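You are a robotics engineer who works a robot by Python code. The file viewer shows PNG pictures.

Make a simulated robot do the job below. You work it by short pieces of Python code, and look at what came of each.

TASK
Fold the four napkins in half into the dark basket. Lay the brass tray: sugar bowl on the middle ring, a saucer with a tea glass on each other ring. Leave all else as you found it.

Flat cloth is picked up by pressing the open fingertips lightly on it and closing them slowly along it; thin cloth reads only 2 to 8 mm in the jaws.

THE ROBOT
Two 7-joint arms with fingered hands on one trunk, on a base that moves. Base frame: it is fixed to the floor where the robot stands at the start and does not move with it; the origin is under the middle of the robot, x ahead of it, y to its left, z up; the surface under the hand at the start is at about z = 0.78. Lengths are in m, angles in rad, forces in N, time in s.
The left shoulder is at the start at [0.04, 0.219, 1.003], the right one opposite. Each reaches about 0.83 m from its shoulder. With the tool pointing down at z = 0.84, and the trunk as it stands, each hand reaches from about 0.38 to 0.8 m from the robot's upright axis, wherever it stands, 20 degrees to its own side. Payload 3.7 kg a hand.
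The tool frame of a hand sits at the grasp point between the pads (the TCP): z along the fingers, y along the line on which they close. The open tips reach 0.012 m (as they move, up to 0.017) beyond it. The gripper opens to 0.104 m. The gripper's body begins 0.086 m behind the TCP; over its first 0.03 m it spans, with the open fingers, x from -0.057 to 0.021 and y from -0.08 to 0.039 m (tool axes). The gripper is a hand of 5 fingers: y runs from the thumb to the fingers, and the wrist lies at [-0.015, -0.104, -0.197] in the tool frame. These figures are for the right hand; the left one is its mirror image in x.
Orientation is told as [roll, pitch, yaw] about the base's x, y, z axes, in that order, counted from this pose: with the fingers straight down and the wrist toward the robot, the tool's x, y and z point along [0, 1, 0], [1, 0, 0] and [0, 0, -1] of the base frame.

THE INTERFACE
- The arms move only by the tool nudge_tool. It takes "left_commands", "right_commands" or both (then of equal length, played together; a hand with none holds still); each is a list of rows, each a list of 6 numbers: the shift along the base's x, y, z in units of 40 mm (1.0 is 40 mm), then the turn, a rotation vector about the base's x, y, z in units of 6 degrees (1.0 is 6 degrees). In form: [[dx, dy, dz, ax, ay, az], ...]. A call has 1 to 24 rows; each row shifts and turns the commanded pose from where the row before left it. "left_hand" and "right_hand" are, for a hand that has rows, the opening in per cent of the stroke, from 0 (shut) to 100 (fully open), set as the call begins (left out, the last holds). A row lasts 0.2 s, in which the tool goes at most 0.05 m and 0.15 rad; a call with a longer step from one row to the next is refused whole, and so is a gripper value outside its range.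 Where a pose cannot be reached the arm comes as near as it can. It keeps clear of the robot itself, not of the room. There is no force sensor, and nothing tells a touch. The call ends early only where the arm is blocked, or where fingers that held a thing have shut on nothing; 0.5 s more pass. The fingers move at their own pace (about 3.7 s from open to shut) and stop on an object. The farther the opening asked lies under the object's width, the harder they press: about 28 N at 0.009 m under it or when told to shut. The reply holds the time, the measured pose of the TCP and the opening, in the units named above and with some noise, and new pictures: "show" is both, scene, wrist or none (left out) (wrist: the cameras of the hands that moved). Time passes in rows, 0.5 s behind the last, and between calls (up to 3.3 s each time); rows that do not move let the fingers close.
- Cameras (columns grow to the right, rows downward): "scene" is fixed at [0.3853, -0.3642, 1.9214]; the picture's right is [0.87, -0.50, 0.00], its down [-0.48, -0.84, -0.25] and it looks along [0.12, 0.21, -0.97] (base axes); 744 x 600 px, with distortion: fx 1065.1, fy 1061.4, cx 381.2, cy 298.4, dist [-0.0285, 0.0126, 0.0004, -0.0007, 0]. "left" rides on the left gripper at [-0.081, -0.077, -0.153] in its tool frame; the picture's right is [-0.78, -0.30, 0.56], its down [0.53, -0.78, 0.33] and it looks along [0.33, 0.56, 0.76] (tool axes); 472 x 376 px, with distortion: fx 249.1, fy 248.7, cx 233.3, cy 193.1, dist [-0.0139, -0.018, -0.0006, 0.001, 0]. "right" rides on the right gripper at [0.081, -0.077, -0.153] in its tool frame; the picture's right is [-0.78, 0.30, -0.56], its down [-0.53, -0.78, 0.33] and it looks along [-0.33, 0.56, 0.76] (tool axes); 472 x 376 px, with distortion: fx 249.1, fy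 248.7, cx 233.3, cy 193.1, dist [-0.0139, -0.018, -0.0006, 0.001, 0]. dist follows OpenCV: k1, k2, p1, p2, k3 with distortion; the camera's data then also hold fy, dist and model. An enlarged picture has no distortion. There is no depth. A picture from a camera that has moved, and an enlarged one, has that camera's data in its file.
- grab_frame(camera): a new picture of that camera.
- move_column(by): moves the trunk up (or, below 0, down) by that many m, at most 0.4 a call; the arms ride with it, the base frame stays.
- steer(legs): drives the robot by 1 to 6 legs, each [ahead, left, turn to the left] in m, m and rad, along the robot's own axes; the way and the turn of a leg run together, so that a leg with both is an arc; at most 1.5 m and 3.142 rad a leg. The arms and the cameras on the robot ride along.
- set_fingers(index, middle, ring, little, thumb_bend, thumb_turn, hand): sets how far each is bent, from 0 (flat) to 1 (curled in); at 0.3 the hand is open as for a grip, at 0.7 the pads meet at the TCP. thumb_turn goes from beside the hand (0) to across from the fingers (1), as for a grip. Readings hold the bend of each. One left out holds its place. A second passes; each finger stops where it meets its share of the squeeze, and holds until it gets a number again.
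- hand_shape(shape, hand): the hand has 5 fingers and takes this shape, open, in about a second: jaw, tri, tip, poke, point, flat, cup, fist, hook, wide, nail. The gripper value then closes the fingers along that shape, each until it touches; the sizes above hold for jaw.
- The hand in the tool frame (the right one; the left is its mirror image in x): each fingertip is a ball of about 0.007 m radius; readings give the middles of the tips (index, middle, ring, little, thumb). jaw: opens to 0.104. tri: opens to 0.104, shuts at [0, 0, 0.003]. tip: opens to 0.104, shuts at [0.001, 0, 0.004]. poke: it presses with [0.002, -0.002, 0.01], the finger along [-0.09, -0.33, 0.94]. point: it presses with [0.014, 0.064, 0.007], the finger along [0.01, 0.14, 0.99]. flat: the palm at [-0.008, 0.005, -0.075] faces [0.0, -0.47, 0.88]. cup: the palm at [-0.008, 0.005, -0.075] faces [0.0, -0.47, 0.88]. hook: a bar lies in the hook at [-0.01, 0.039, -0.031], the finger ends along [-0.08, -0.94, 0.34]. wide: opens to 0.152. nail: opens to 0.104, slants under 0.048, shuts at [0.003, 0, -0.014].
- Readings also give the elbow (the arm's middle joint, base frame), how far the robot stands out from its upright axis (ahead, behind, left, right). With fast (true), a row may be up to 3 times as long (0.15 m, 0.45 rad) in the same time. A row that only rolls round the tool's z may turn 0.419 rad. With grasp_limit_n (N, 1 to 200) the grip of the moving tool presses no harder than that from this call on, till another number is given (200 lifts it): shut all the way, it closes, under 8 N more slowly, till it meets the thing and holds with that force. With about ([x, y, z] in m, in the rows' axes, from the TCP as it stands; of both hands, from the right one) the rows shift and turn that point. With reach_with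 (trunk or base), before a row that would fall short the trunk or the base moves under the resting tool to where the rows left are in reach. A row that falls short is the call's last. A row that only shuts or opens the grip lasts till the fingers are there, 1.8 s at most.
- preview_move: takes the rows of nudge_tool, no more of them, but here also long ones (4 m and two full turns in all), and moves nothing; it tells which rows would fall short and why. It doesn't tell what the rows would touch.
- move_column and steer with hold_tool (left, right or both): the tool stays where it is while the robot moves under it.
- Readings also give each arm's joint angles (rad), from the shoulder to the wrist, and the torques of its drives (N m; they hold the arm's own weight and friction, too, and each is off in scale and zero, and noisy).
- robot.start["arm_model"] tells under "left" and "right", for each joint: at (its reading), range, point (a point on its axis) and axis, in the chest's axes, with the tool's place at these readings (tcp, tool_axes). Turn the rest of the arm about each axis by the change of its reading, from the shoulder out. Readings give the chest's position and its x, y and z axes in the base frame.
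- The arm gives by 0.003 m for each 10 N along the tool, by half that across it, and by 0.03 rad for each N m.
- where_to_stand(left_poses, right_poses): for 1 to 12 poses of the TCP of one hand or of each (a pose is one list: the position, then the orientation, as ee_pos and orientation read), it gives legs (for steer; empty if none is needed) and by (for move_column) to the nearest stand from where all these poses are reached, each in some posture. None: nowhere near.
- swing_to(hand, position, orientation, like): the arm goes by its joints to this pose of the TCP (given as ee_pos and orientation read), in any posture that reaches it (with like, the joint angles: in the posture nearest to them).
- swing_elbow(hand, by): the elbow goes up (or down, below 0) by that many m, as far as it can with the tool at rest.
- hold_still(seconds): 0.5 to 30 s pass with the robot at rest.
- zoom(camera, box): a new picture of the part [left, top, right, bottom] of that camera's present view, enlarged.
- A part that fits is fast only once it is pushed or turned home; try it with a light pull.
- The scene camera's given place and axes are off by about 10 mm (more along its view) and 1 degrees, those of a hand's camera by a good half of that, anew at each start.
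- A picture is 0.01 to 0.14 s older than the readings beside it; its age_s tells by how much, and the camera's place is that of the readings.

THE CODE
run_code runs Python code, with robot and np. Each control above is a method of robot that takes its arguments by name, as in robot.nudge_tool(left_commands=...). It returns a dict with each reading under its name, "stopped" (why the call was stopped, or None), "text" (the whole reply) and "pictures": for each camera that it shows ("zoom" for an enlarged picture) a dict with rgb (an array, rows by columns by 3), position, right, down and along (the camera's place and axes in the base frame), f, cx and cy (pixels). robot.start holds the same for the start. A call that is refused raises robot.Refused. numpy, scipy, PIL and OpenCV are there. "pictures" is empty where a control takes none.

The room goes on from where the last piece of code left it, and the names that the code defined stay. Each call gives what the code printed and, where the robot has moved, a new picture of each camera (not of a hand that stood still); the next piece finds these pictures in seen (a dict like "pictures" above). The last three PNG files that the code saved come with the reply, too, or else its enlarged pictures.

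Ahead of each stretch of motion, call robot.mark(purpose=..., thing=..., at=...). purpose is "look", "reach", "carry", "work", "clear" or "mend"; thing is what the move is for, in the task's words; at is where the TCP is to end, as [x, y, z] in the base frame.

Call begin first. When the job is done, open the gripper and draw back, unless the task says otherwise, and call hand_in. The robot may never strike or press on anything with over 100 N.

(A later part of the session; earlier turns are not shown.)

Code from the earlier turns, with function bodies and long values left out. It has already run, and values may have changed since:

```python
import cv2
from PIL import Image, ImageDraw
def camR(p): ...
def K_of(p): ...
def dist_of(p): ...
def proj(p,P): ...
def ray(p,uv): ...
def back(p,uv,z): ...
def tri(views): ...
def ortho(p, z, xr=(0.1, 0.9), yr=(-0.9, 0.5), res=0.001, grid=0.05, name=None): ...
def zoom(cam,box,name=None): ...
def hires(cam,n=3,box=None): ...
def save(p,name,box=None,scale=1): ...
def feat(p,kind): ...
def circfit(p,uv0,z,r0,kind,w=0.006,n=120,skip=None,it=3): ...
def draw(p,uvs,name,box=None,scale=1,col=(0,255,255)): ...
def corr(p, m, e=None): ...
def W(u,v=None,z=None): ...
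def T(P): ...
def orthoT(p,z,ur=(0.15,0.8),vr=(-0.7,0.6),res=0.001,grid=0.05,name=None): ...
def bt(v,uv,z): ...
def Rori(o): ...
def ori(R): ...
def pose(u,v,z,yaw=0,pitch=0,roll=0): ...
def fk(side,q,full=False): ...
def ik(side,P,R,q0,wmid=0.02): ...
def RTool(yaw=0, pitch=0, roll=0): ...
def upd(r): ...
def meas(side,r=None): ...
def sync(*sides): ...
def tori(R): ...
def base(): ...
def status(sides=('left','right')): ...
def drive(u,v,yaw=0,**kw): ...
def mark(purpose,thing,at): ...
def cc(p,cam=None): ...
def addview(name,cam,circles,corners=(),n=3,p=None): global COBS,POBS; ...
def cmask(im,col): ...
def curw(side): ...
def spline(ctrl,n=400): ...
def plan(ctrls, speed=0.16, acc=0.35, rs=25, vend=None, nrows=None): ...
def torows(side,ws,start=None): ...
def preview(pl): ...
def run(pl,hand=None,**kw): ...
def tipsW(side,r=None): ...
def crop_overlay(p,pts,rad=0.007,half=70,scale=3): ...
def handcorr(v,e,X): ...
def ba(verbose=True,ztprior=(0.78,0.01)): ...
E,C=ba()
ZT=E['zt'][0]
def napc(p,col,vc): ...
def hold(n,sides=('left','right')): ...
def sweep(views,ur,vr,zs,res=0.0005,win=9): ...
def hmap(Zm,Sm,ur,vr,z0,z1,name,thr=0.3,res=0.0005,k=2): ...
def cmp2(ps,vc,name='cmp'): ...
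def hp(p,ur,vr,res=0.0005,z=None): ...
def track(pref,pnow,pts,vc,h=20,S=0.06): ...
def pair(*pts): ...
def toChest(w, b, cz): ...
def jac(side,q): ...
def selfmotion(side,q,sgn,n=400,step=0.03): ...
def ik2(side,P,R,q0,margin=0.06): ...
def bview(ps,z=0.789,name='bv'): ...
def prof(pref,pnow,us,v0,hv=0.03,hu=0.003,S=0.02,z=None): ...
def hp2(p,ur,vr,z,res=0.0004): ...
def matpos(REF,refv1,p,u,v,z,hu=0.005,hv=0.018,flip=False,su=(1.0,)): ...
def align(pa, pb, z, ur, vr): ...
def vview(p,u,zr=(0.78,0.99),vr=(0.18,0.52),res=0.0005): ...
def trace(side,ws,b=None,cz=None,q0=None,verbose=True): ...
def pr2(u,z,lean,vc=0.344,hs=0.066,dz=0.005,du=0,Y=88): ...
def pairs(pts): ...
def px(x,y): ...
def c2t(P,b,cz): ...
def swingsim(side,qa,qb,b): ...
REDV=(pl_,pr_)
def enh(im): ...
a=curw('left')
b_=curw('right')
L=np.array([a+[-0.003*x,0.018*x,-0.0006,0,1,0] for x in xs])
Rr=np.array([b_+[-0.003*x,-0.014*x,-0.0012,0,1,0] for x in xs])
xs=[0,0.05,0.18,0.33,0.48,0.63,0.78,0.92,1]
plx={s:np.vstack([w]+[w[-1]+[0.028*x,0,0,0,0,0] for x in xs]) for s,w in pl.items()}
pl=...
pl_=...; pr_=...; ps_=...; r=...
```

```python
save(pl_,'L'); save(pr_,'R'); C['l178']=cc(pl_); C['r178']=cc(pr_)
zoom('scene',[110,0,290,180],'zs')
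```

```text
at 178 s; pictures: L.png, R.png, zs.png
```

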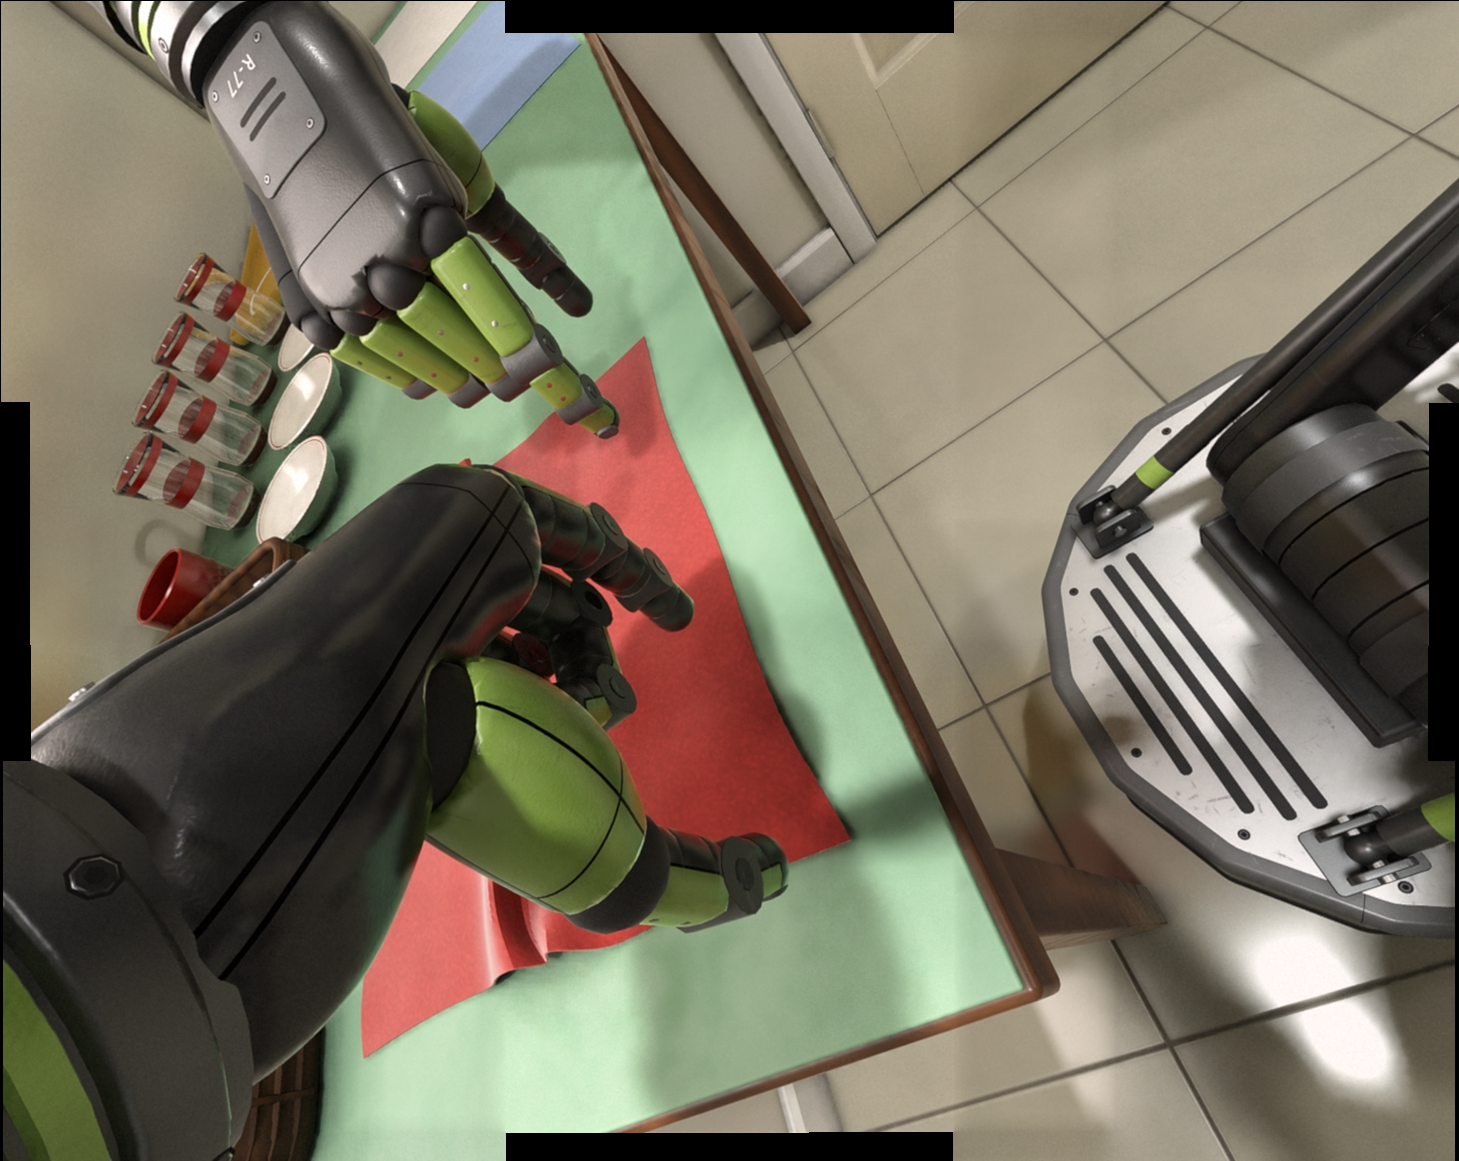

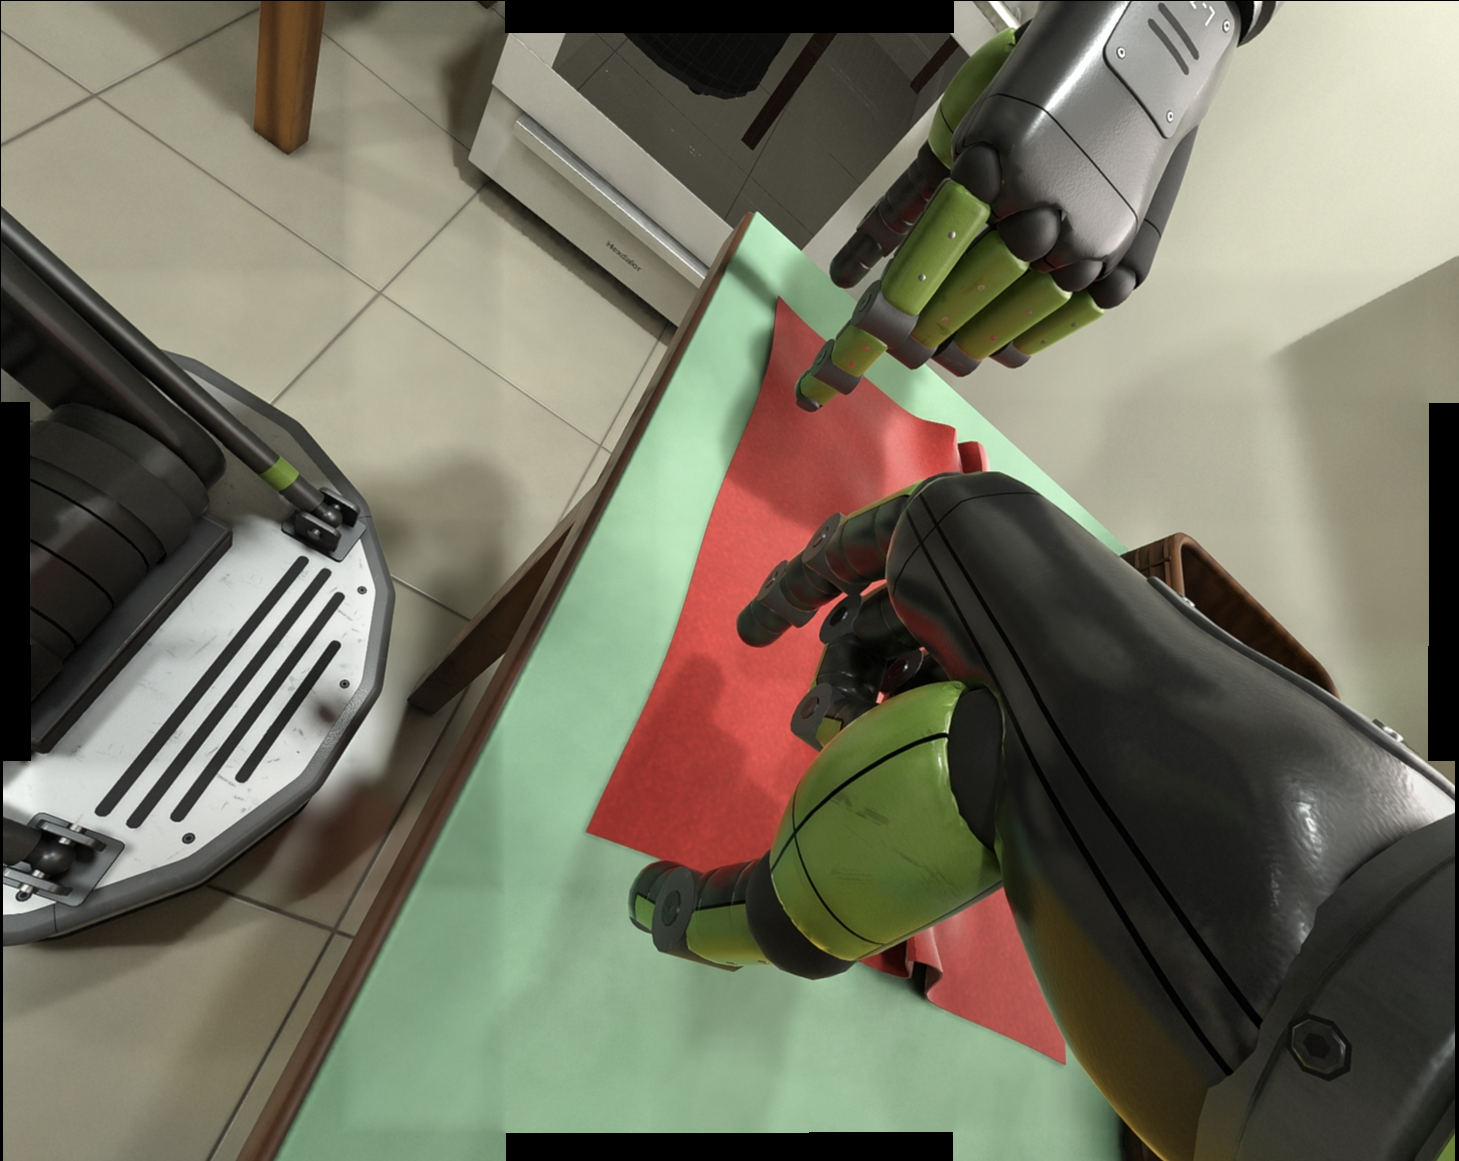

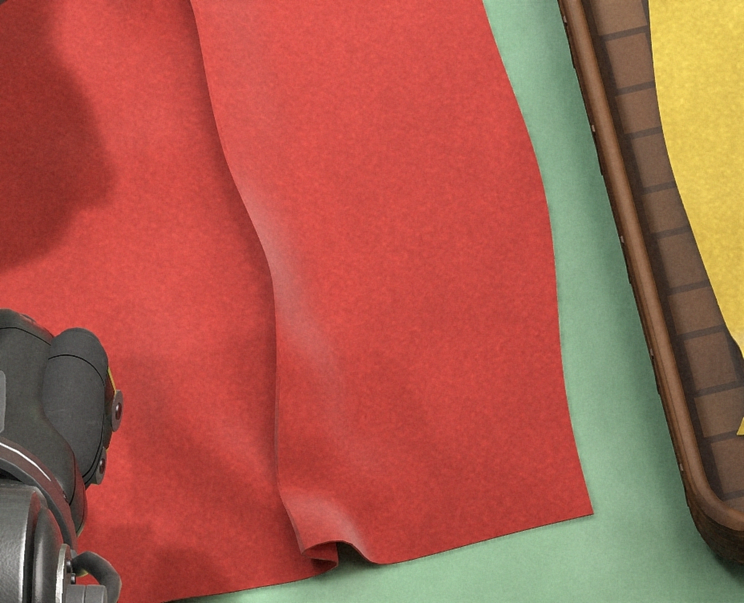

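```python
for n,uv in [('door foot',(880,237)),('door foot2',(1165,10)),('skirting',(852,262)),('leg R',(800,332)),('leg L',(1160,925)),('base front',(1045,600)),('base fl',(1120,790))]:
    print(n,bt(C['l178'],uv,0.0).round(3))
print('leg L (right cam)',bt(C['r178'],(412,708),0.0).round(3),'chair leg',bt(C['r178'],(290,152),0.0).round(3))
print('blue near-left',bt(C['l178'],(580,42),ZT).round(3))
```

```text
door foot [[ 0.064 -0.692  0.   ]]
door foot2 [[-0.48  -0.685  0.   ]]
skirting [[ 0.13  -0.687  0.   ]]
leg R [[ 0.281 -0.62   0.   ]]
leg L [[0.262 0.509 0.   ]]
base front [[ 0.177  0.117 -0.   ]]
base fl [[0.223 0.369 0.   ]]
leg L (right cam) [[0.274 0.465 0.   ]] chair leg [[-0.295  1.137  0.   ]]
blue near-left [[ 0.23  -0.082  0.781]]
at 178 s; pictures: none, as the robot has not moved
```

```python
pl=plan({'left':[(0.267,0.4435,0.808,-85,0.5,0),(0.267,0.4435,0.7912,-84,0.5,0)],'right':[(0.272,0.2635,0.808,87,0.5,0),(0.272,0.2635,0.7926,87,0.5,0)]},nrows=8)
r=run(pl,hand=37,grasp_limit_n=14); status()
print(T(tipsW('left')).round(4)[[0,4]]); print(T(tipsW('right')).round(4)[[0,4]])
a=zoom('left',[185,190,295,310]); b=zoom('right',[175,195,285,315])
Image.fromarray(np.hstack([cv2.resize(x['rgb'],None,fx=1.5,fy=1.5,interpolation=cv2.INTER_CUBIC) for x in (a,b)])).save('z2.png')
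```

```text
t 180.0 stopped None base [-0.0389  0.3432 -0.175 ] chest z 1.0022
  left [0.2672 0.4434 0.7918] ypr [-84.2   0.3   0.1] open 0.0383 meas-cmd mm [ 0.2 -0.1  0.6] 
     q [1.937, 0.998, -2.042, 2.353, 1.749, -0.682, -0.244] tau [10.47, -2.96, 4.25, -0.26, 0.18, 0.64, -0.01] elbow [0.18 0.82 1.06]
  right [0.2722 0.2634 0.7939] ypr [87.1  0.6  0.1] open 0.0387 meas-cmd mm [ 0.2 -0.1  1.3] 
     q [1.37, 0.948, -1.393, 2.3, 1.628, -1.018, -0.22] tau [12.7, 0.68, 4.12, 1.79, 0.25, 0.23, 0.05] elbow [ 0.19 -0.12  0.97]
[[0.2698 0.418  0.7884]
 [0.264  0.4708 0.7887]]
[[0.2737 0.2895 0.7906]
 [0.2708 0.2362 0.7898]]
at 180 s; pictures: scene, right, left, z2.png
```

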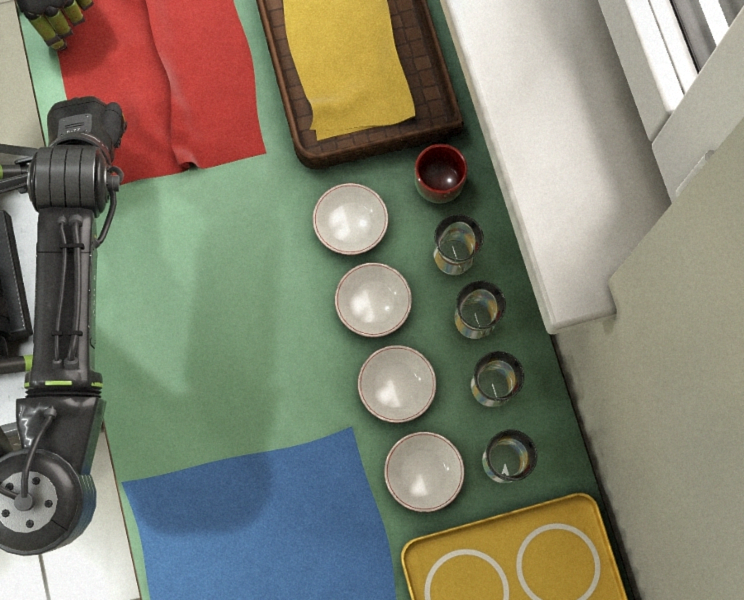

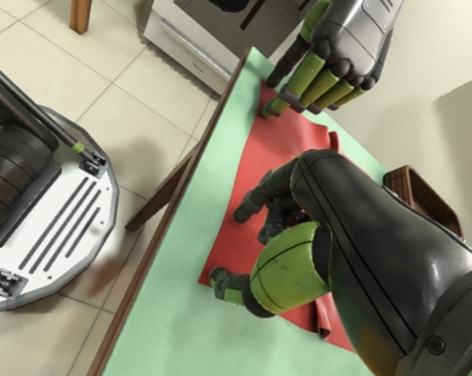

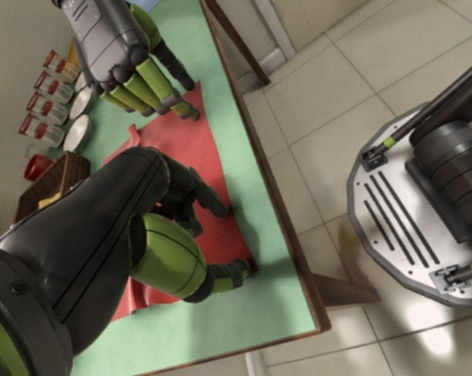

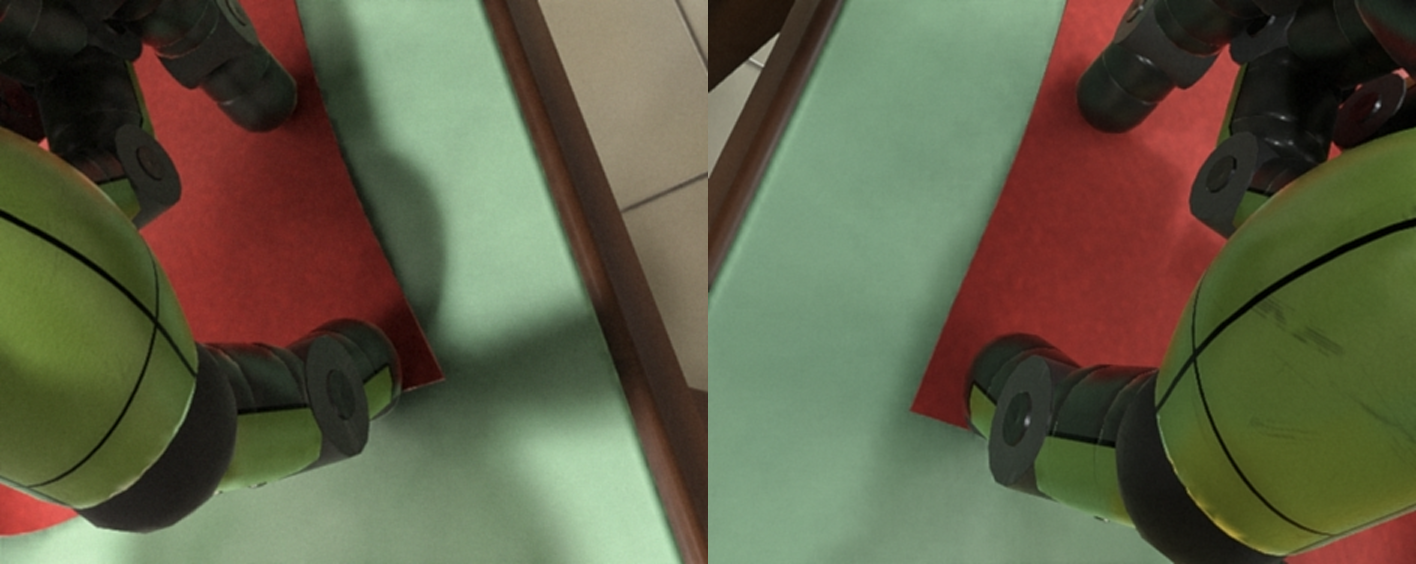

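```python
mark('work','red napkin',(0.27,0.353,0.792))
a=curw('left'); b_=curw('right')
xs=[0.0,0.12,0.37,0.62,0.87,1]
L=np.array([a+[0.0015*x,-0.015*x,-0.0002,0,1.0,0] for x in xs]); Rr=np.array([b_+[0.001*x,0.015*x,0.0001,0,0,0] for x in xs])
r=run({'left':L,'right':Rr}); status()
print(T(tipsW('left')).round(4)[[0,4]]); print(T(tipsW('right')).round(4)[[0,4]])
pl_=hires('left',3,[130,60,330,320]); pr_=hires('right',3,[130,60,330,320])
Image.fromarray(np.hstack([pl_['rgb'][:780,:600],pr_['rgb'][:780,:600]])).save('z2.png')
```

```text
t 181.7 stopped None base [-0.0389  0.3432 -0.175 ] chest z 1.0022
  left [0.2683 0.4287 0.7919] ypr [-84.2   1.    0.2] open 0.0381 meas-cmd mm [-0.2  0.2  0.9] 
     q [1.923, 0.949, -2.032, 2.347, 1.714, -0.651, -0.187] tau [8.95, -2.27, 3.78, 0.1, 0.16, 0.98, -0.04] elbow [0.19 0.81 1.06]
  right [0.2729 0.2779 0.794 ] ypr [87.1  0.2  0.2] open 0.0392 meas-cmd mm [-0.1 -0.6  1.3] 
     q [1.379, 0.888, -1.398, 2.286, 1.599, -1.025, -0.168] tau [14.1, -0.28, 4.86, 1.14, 0.01, 0.84, 0.1] elbow [ 0.21 -0.11  0.97]
[[0.2709 0.4031 0.7888]
 [0.2668 0.4537 0.7881]]
[[0.2745 0.3039 0.7905]
 [0.2714 0.2492 0.7907]]
at 182 s; pictures: scene, right, left, z2.png
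```

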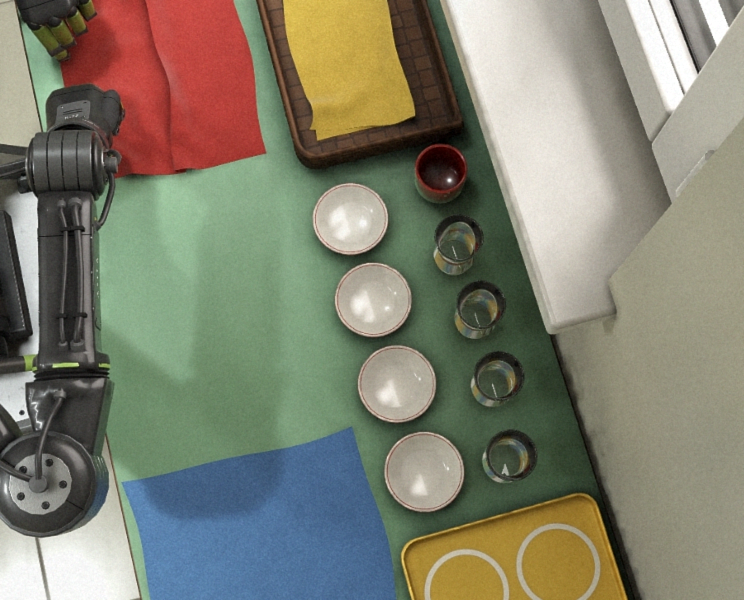

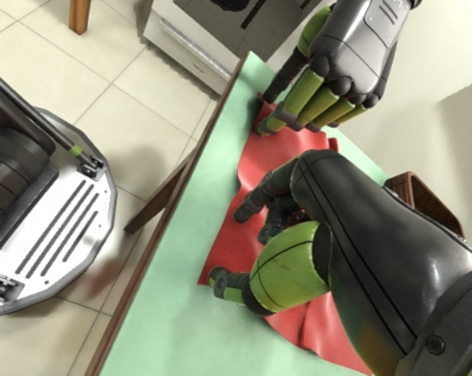

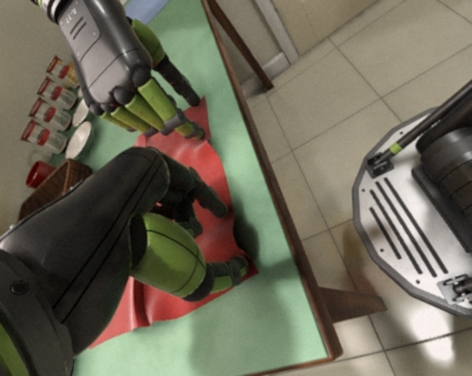

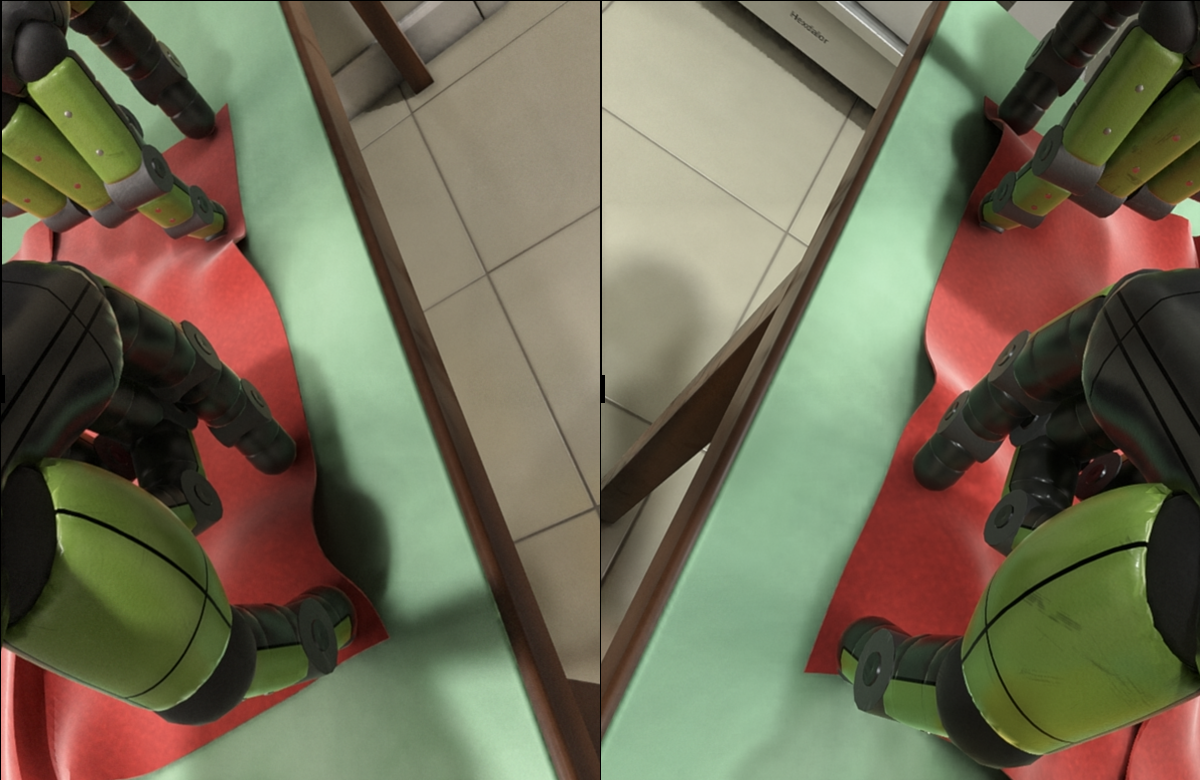

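```python
n=9
a=curw('left'); b_=curw('right')
L=np.array([a+[0,-0.004*i/n,0,0,-0.7*min(1,i/2),0] for i in range(1,n+1)])
Rr=np.array([b_+[0,0.008*i/n,-0.0003,0,-0.2,0] for i in range(1,n+1)])
r=run({'left':L,'right':Rr},hand=0,grasp_limit_n=7); status()
print(T(tipsW('left')).round(4)[[0,4]]); print(T(tipsW('right')).round(4)[[0,4]])
pl_=hires('left',3,[130,60,330,320]); pr_=hires('right',3,[130,60,330,320])
Image.fromarray(np.hstack([pl_['rgb'][:780,:600],pr_['rgb'][:780,:600]])).save('z2.png')
```

```text
t 184.4 stopped None base [-0.0389  0.3432 -0.175 ] chest z 1.0022
  left [0.2684 0.4253 0.7928] ypr [-84.2   0.4   0.3] open 0.0 meas-cmd mm [-0.1  0.8  1.8] 
     q [1.929, 0.927, -2.028, 2.346, 1.7, -0.656, -0.155] tau [8.96, -2.87, 3.54, -0.12, 0.02, 0.8, -0.03] elbow [0.2  0.8  1.07]
  right [0.2727 0.2869 0.7935] ypr [87.1  0.1  0.2] open 0.0 meas-cmd mm [-0.3  0.4  1.1] 
     q [1.381, 0.855, -1.403, 2.281, 1.574, -1.028, -0.133] tau [14.19, -0.66, 4.8, 1.15, 0.18, 0.71, 0.07] elbow [ 0.22 -0.1   0.96]
[[0.2664 0.4227 0.789 ]
 [0.2689 0.4366 0.7893]]
[[0.2693 0.2828 0.7917]
 [0.2716 0.2706 0.7902]]
at 185 s; pictures: scene, right, left, z2.png
```

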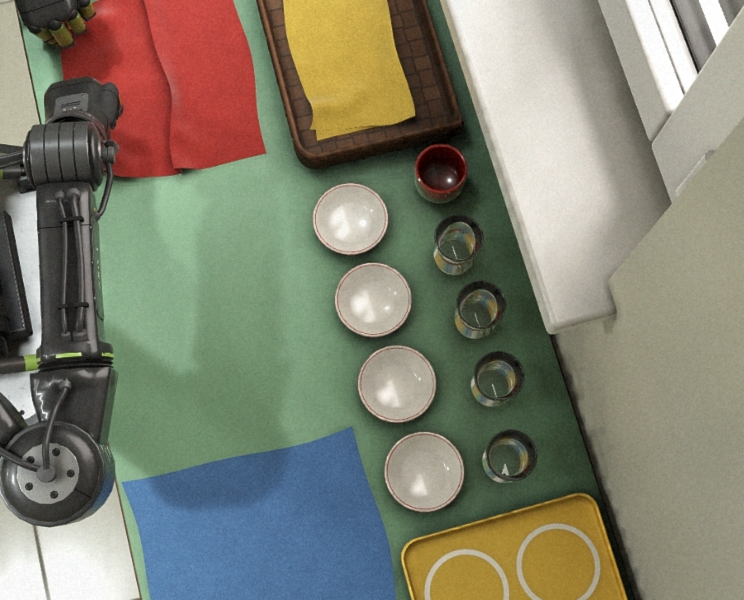

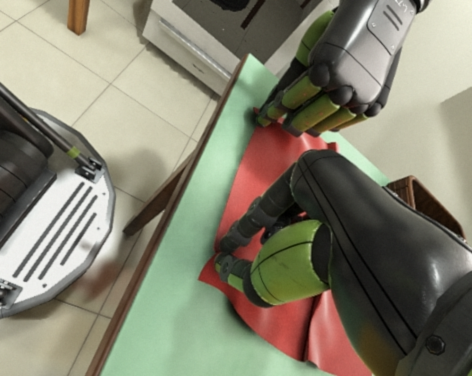

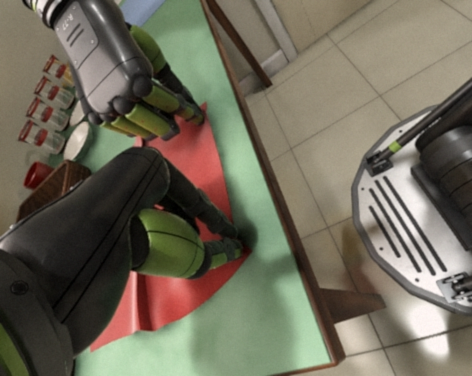

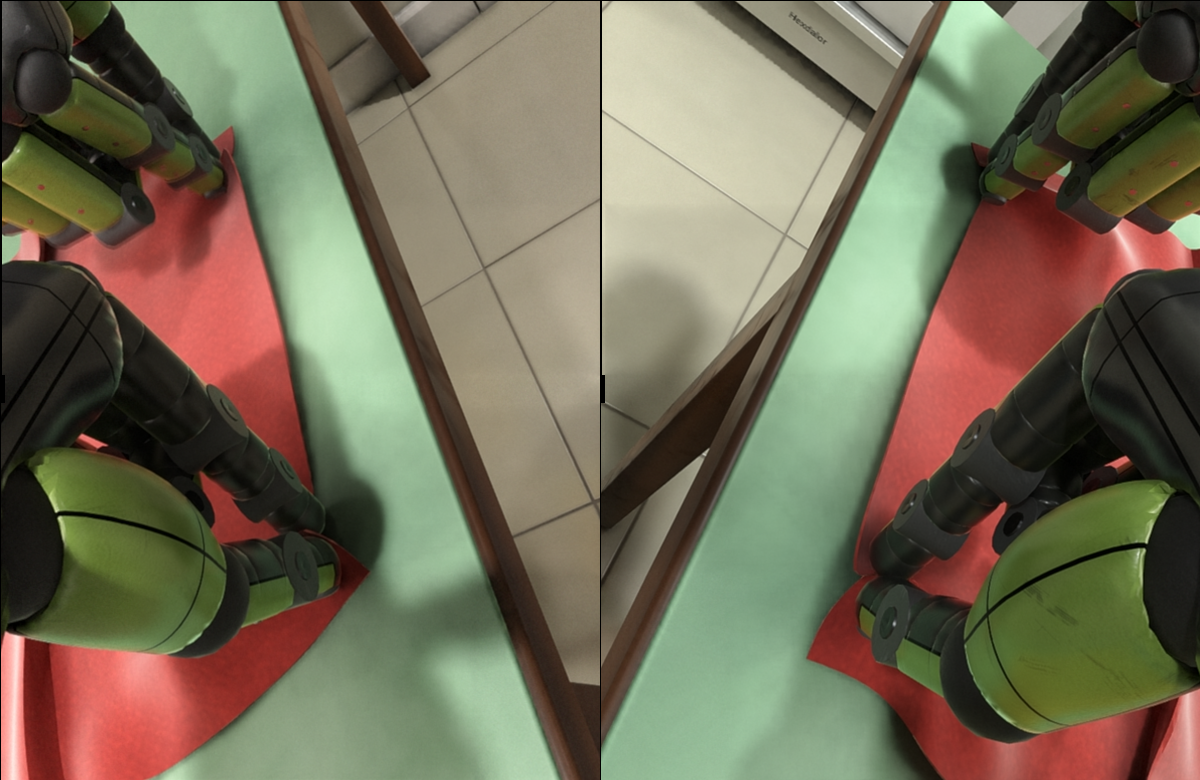

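```python
mark('carry','red napkin',(0.52,0.345,1.045))
a=curw('left'); b_=curw('right')
zs=[0.0005,0.001,0.002,0.004,0.009,0.017,0.027,0.036,0.04]
pl1={'left':np.array([a+[z*0.3,-0.001*min(1,z/0.004),z,0,0,0] for z in zs]),'right':np.array([b_+[z*0.3,0.001*min(1,z/0.004),z,0,0,0] for z in zs])}
r=run(pl1,hand=0,grasp_limit_n=14); status()
print(T(tipsW('left')).round(4)[[0,4]]); print(T(tipsW('right')).round(4)[[0,4]])
pl_=hires('left',3,[130,60,330,320]); pr_=hires('right',3,[130,60,330,320])
Image.fromarray(np.hstack([pl_['rgb'][:780,:600],pr_['rgb'][:780,:600]])).save('z2.png')
```

```text
t 187.0 stopped None base [-0.0389  0.3432 -0.175 ] chest z 1.0005
  left [0.2814 0.4233 0.8312] ypr [-84.2   0.6   0.2] open 0.0 meas-cmd mm [ 0.9 -0.2  0.2] 
     q [2.002, 0.925, -1.955, 2.295, 1.881, -0.735, -0.232] tau [11.02, -1.77, 4.59, -0.88, 0.19, 0.62, 0.09] elbow [0.19 0.8  1.08]
  right [0.285  0.2872 0.8324] ypr [87.1  0.2  0.2] open 0.0 meas-cmd mm [-0.  -0.3  0. ] 
     q [1.478, 0.838, -1.356, 2.232, 1.707, -1.08, -0.15] tau [14.88, -0.2, 5.75, 0.13, 0.04, 0.71, 0.03] elbow [ 0.22 -0.1   0.99]
[[0.2789 0.4217 0.8275]
 [0.2799 0.4346 0.8271]]
[[0.2819 0.2843 0.8301]
 [0.285  0.2748 0.8296]]
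at 187 s; pictures: scene, right, left, z2.png
```

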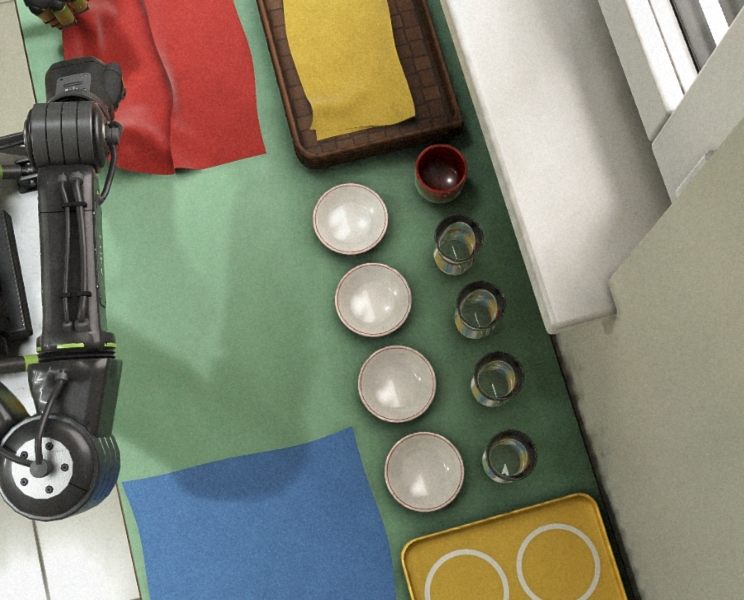

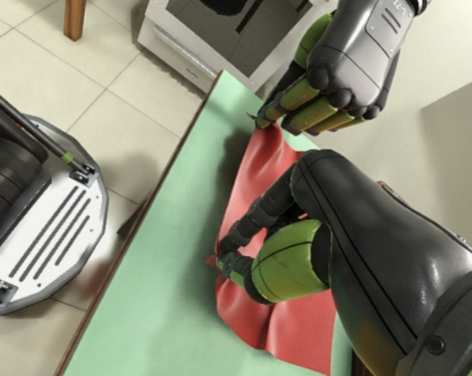

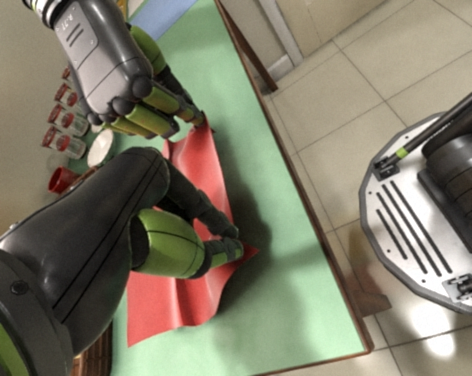

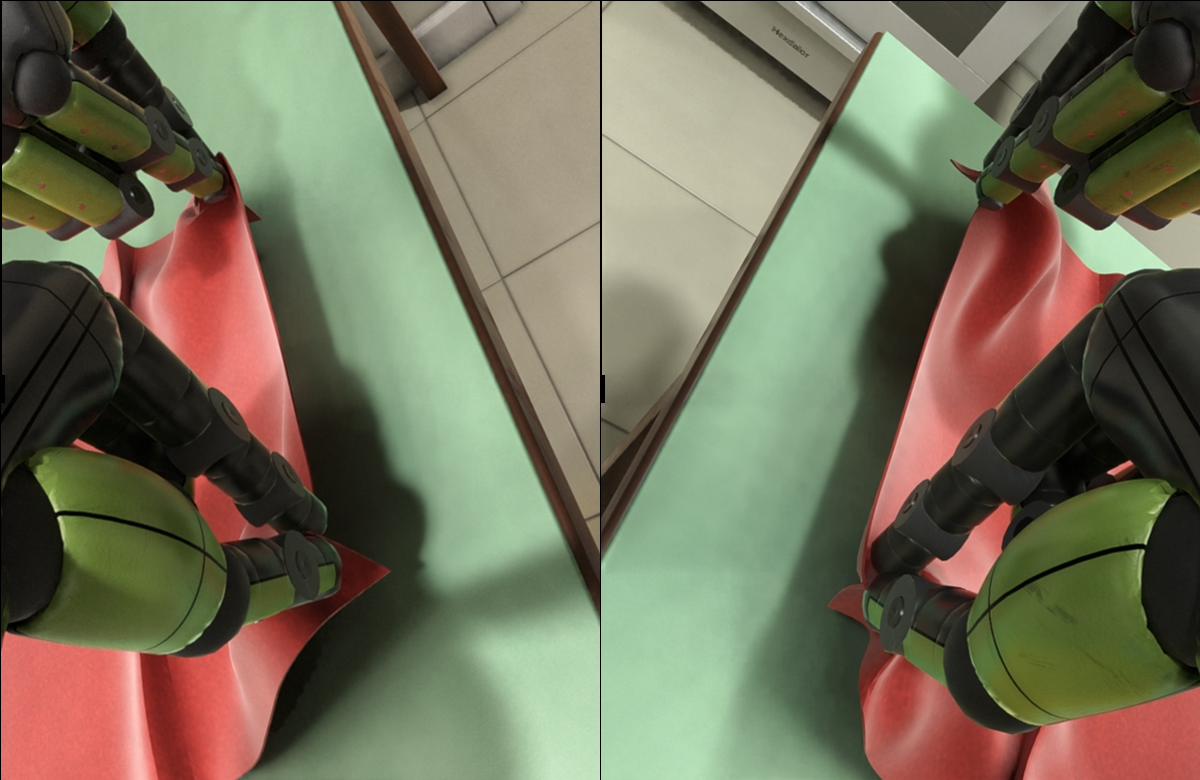

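```python
HSR=(curw('left')[1]-curw('right')[1])/2; print(HSR)
pl=plan({'left':[(0.33,0.350+HSR,0.91,-87,0,3),(0.44,0.346+HSR,1.02,-88,0,10),(0.47,0.345+HSR,1.055,-88,0,12)],
         'right':[(0.33,0.350-HSR,0.91,87,0,-3),(0.44,0.346-HSR,1.02,88,0,-10),(0.47,0.345-HSR,1.055,88,0,-12)]},speed=0.14,acc=0.15,rs=25)
r=preview(pl)
if 'every row is in reach' in r['text']:
    r=run(pl); status()
    for _ in range(2): pl_=hires('left',3); pr_=hires('right',3)
    save(pl_,'L'); save(pr_,'R')
```

```text
0.06799999999999998
preview rows 15 : every row is in reach
left fingertips at the last pose, as now bent (base frame): [[0.557, 0.28, 1.051], [0.555, 0.284, 1.115], [0.57, 0.284, 1.125], [0.581, 0.283, 1.132], [0.562, 0.292, 1.051]]
right fingertips at the last pose, as now bent (base frame): [[0.522, 0.148, 1.052], [0.521, 0.148, 1.114], [0.534, 0.142, 1.124], [0.544, 0.139, 1.131], [0.522, 0.137, 1.053]]
t 190.5 stopped None base [-0.0389  0.3432 -0.175 ] chest z 1.002
  left [0.4705 0.4124 1.0549] ypr [-87.8  -0.1  11.9] open 0.0 meas-cmd mm [ 0.5 -0.6 -0.1] 
     q [2.129, 0.538, -1.639, 1.316, 2.264, -1.281, -0.764] tau [15.36, -0.71, 4.59, -2.46, 0.25, 0.49, -0.05] elbow [0.24 0.71 1.15]
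  right [0.4708 0.277  1.0549] ypr [ 87.8  -0.4 -11.8] open 0.0 meas-cmd mm [ 0.8 -0.  -0.1] 
     q [1.861, 0.478, -1.176, 1.299, 1.923, -1.506, -0.639] tau [21.65, -0.73, 5.61, -0.3, 0.07, 0.61, 0.06] elbow [ 0.27 -0.01  1.09]
at 194 s; pictures: scene, right, left, L.png, R.png
```

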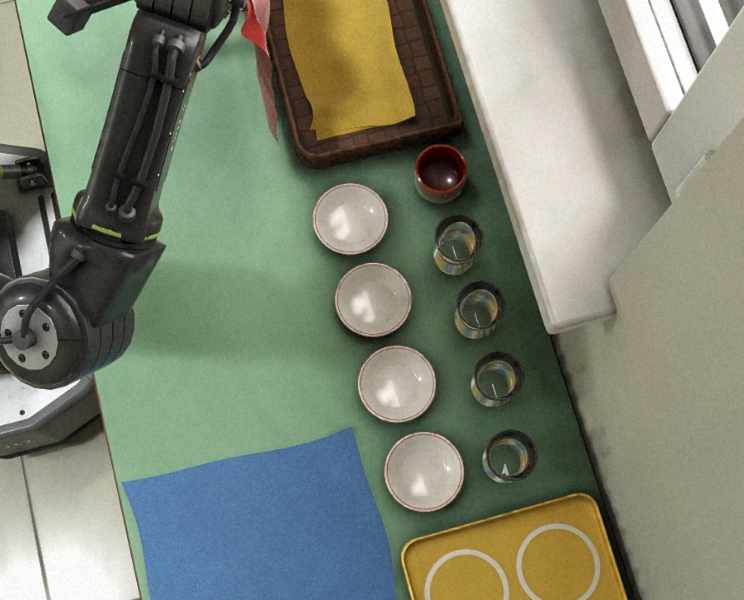

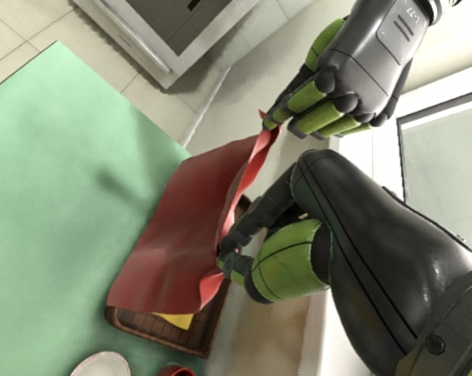

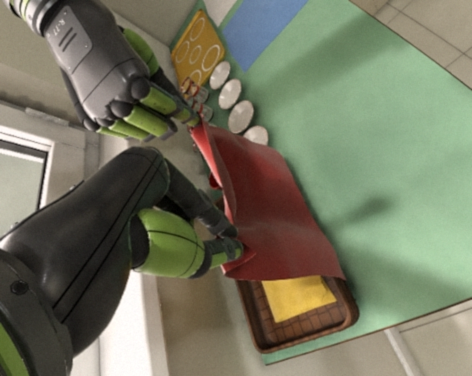

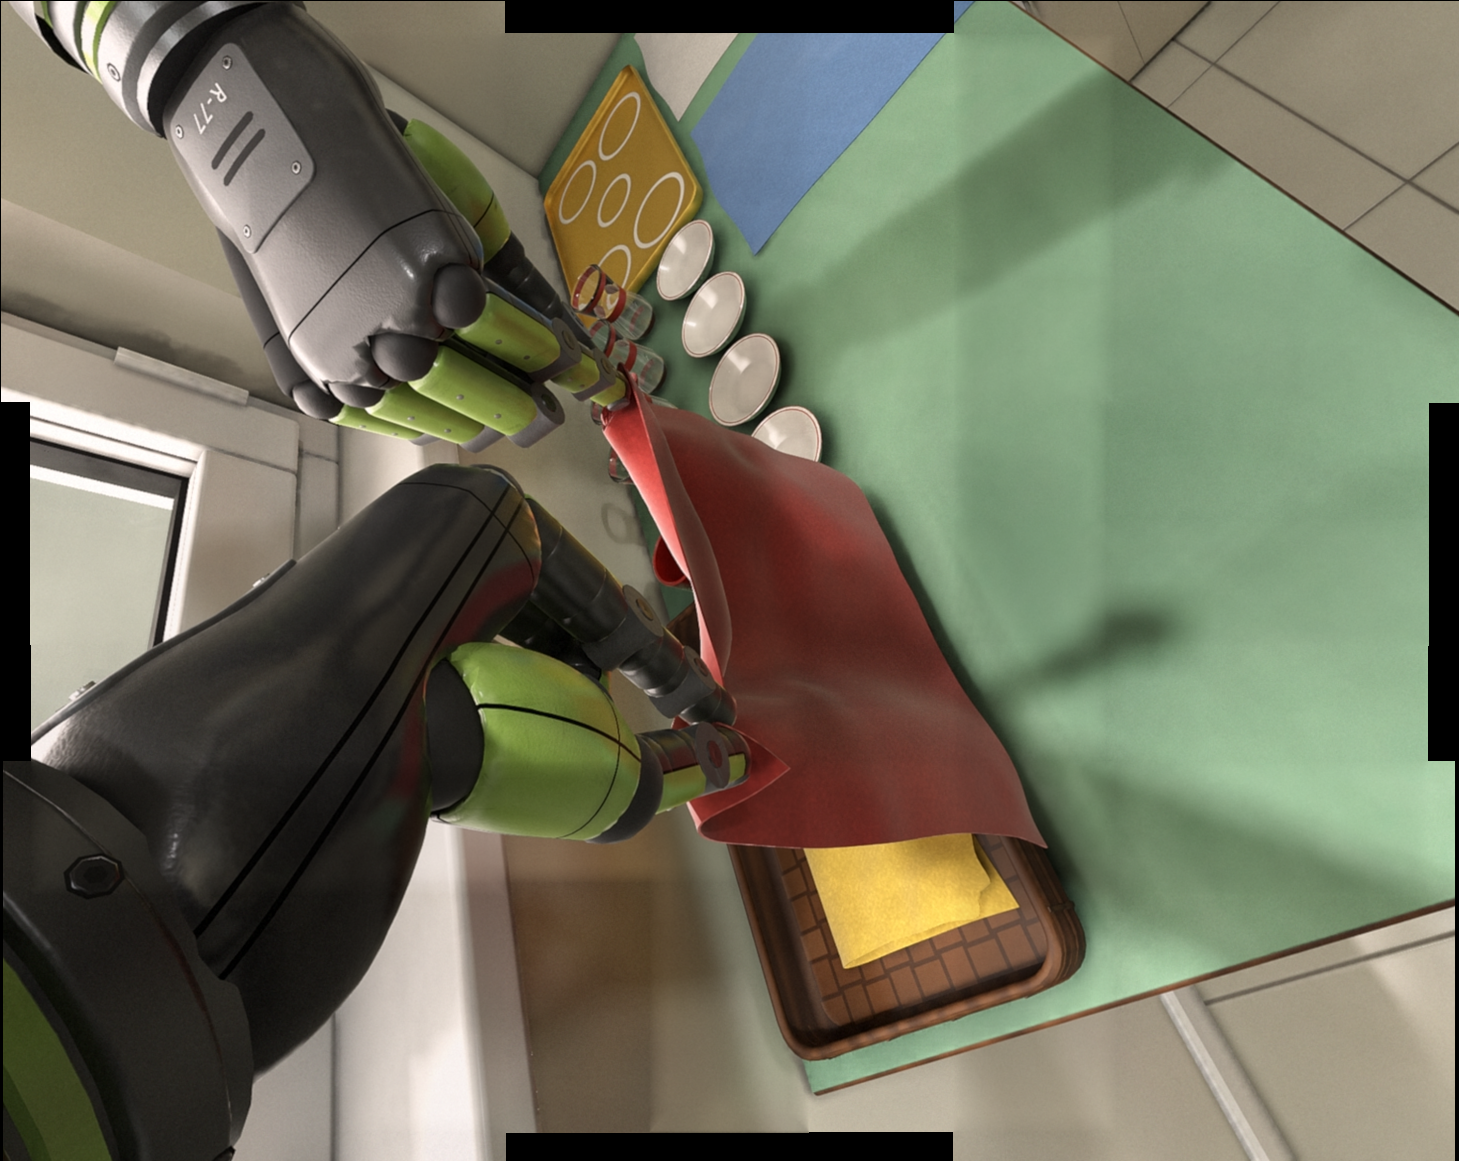

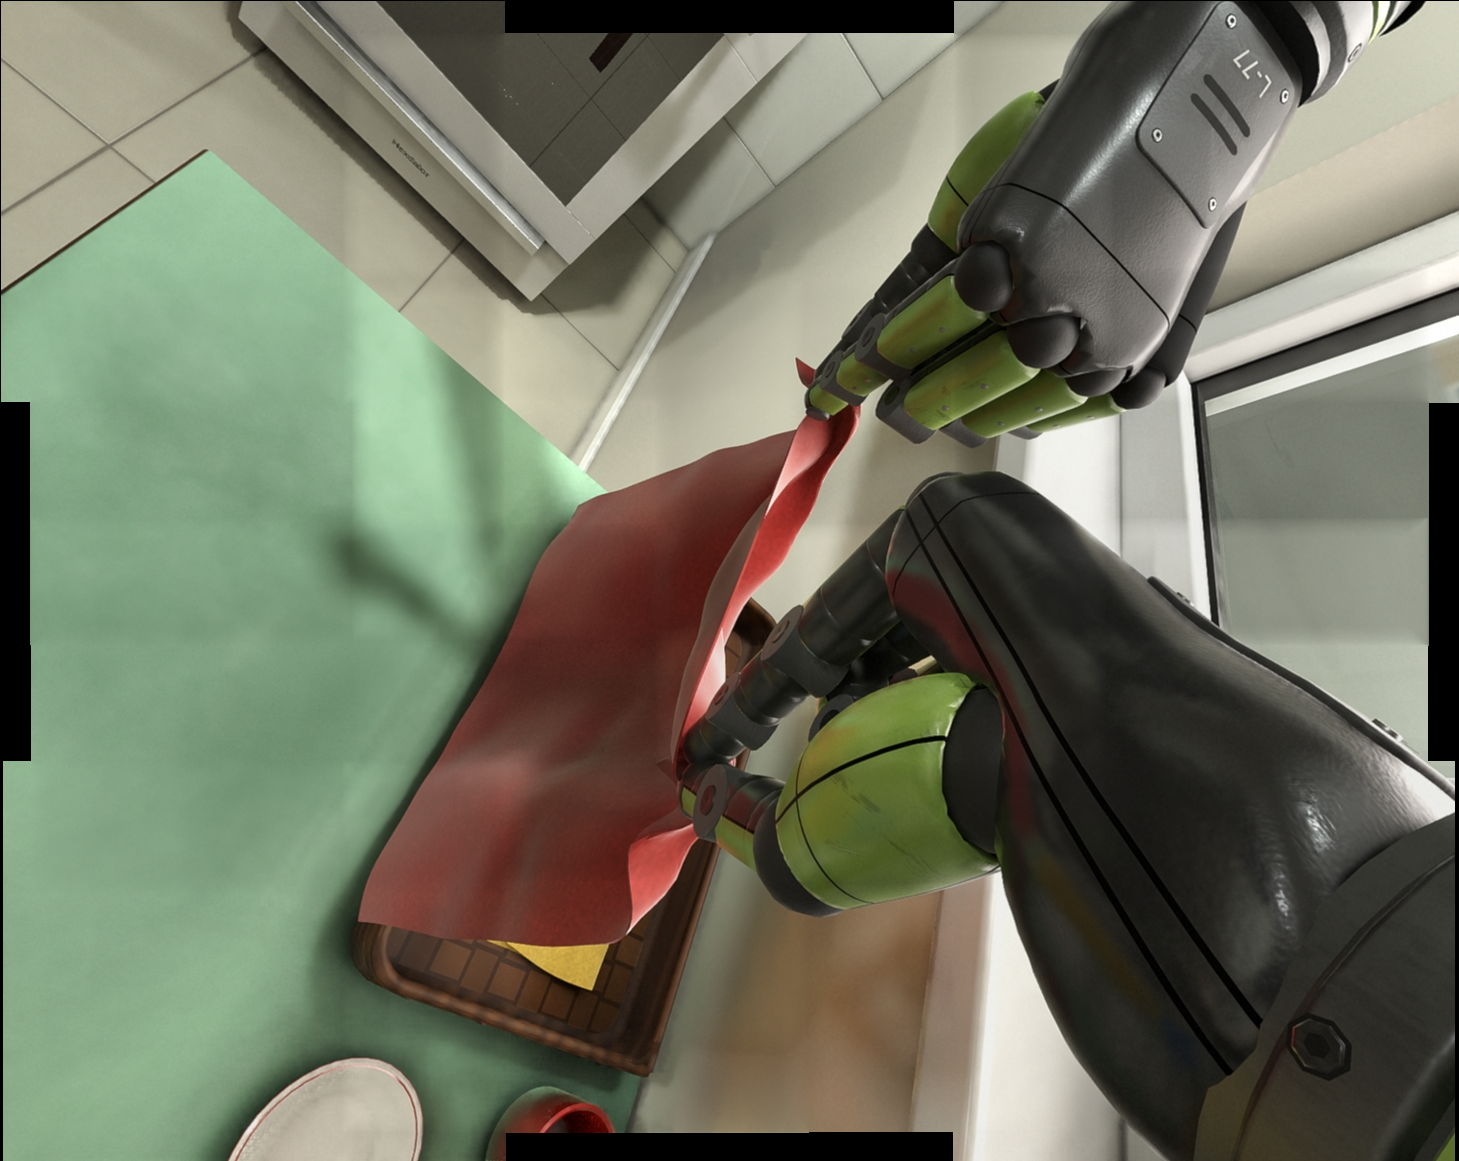

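```python
C['l194']=cc(pl_)
for a,b in [((1047,848),(579,506)),((858,486),(359,920)),((789,768),(797,358))]:
    X,res=tri([(cc(pl_),a),(cc(pr_),b)]); print(T(X).round(4),np.round(res,4))
print(T(tipsW('left')).round(4)[[0,4]]); print(T(tipsW('right')).round(4)[[0,4]])
print('room corner',bt(C['l194'],(538,182),ZT).round(3))
```

```text
[0.4844 0.4559 0.8408] [0.0018 0.0018]
[0.49   0.2128 0.8233] [0.0041 0.0041]
[0.4601 0.4346 1.0401] [0.0006 0.0006]
[[0.4687 0.4111 1.0507]
 [0.4706 0.4239 1.0509]]
[[0.4683 0.2739 1.0521]
 [0.4728 0.2635 1.0537]]
room corner [[ 0.712 -0.645  0.781]]
at 194 s; pictures: none, as the robot has not moved
```

```python
mark('work','red napkin',(0.633,0.353,0.875))
k=dict(hs=HSR,vc=0.354,dz=0.002,du=-0.002)
pl=plan(pairs([pr2(0.497,1.045,14,**k),pr2(0.517,1.012,16,**k),pr2(0.575,0.943,23,**k),pr2(0.633,0.875,28,**k)]),speed=0.07,acc=0.1,rs=20)
r=preview(pl)
if 'every row is in reach' in r['text']:
    r=run(pl); status()
    pl_=hires('left',3); pr_=hires('right',3)
    save(pl_,'L'); save(pr_,'R'); bview([pl_,pr_],0.791)
```

```text
preview rows 21 : every row is in reach
left fingertips at the last pose, as now bent (base frame): [[0.717, 0.248, 0.869], [0.698, 0.256, 0.929], [0.709, 0.257, 0.943], [0.718, 0.256, 0.953], [0.721, 0.259, 0.87]]
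right fingertips at the last pose, as now bent (base frame): [[0.685, 0.115, 0.874], [0.668, 0.12, 0.933], [0.677, 0.115, 0.946], [0.685, 0.113, 0.956], [0.686, 0.104, 0.876]]
t 199.6 stopped None base [-0.0389  0.3432 -0.175 ] chest z 1.003
  left [0.6313 0.4224 0.873 ] ypr [-88.1  -0.4  27.9] open 0.0 meas-cmd mm [0.3 0.4 0. ] 
     q [1.728, 0.422, -1.695, 1.031, 2.061, -0.873, -1.22] tau [19.47, 0.35, 4.83, -0.81, 0.26, 0.65, 0.08] elbow [0.29 0.67 1.05]
  right [0.6354 0.2863 0.8764] ypr [ 87.9  -0.1 -28. ] open 0.0 meas-cmd mm [ 0.4  0.3 -0.6] 
     q [1.546, 0.333, -1.285, 0.967, 1.688, -1.051, -1.143] tau [24.65, 0.58, 5.53, 2.0, 0.1, 0.68, 0.1] elbow [0.3  0.04 1.  ]
at 200 s; pictures: scene, right, left, L.png, R.png, bv.png
```

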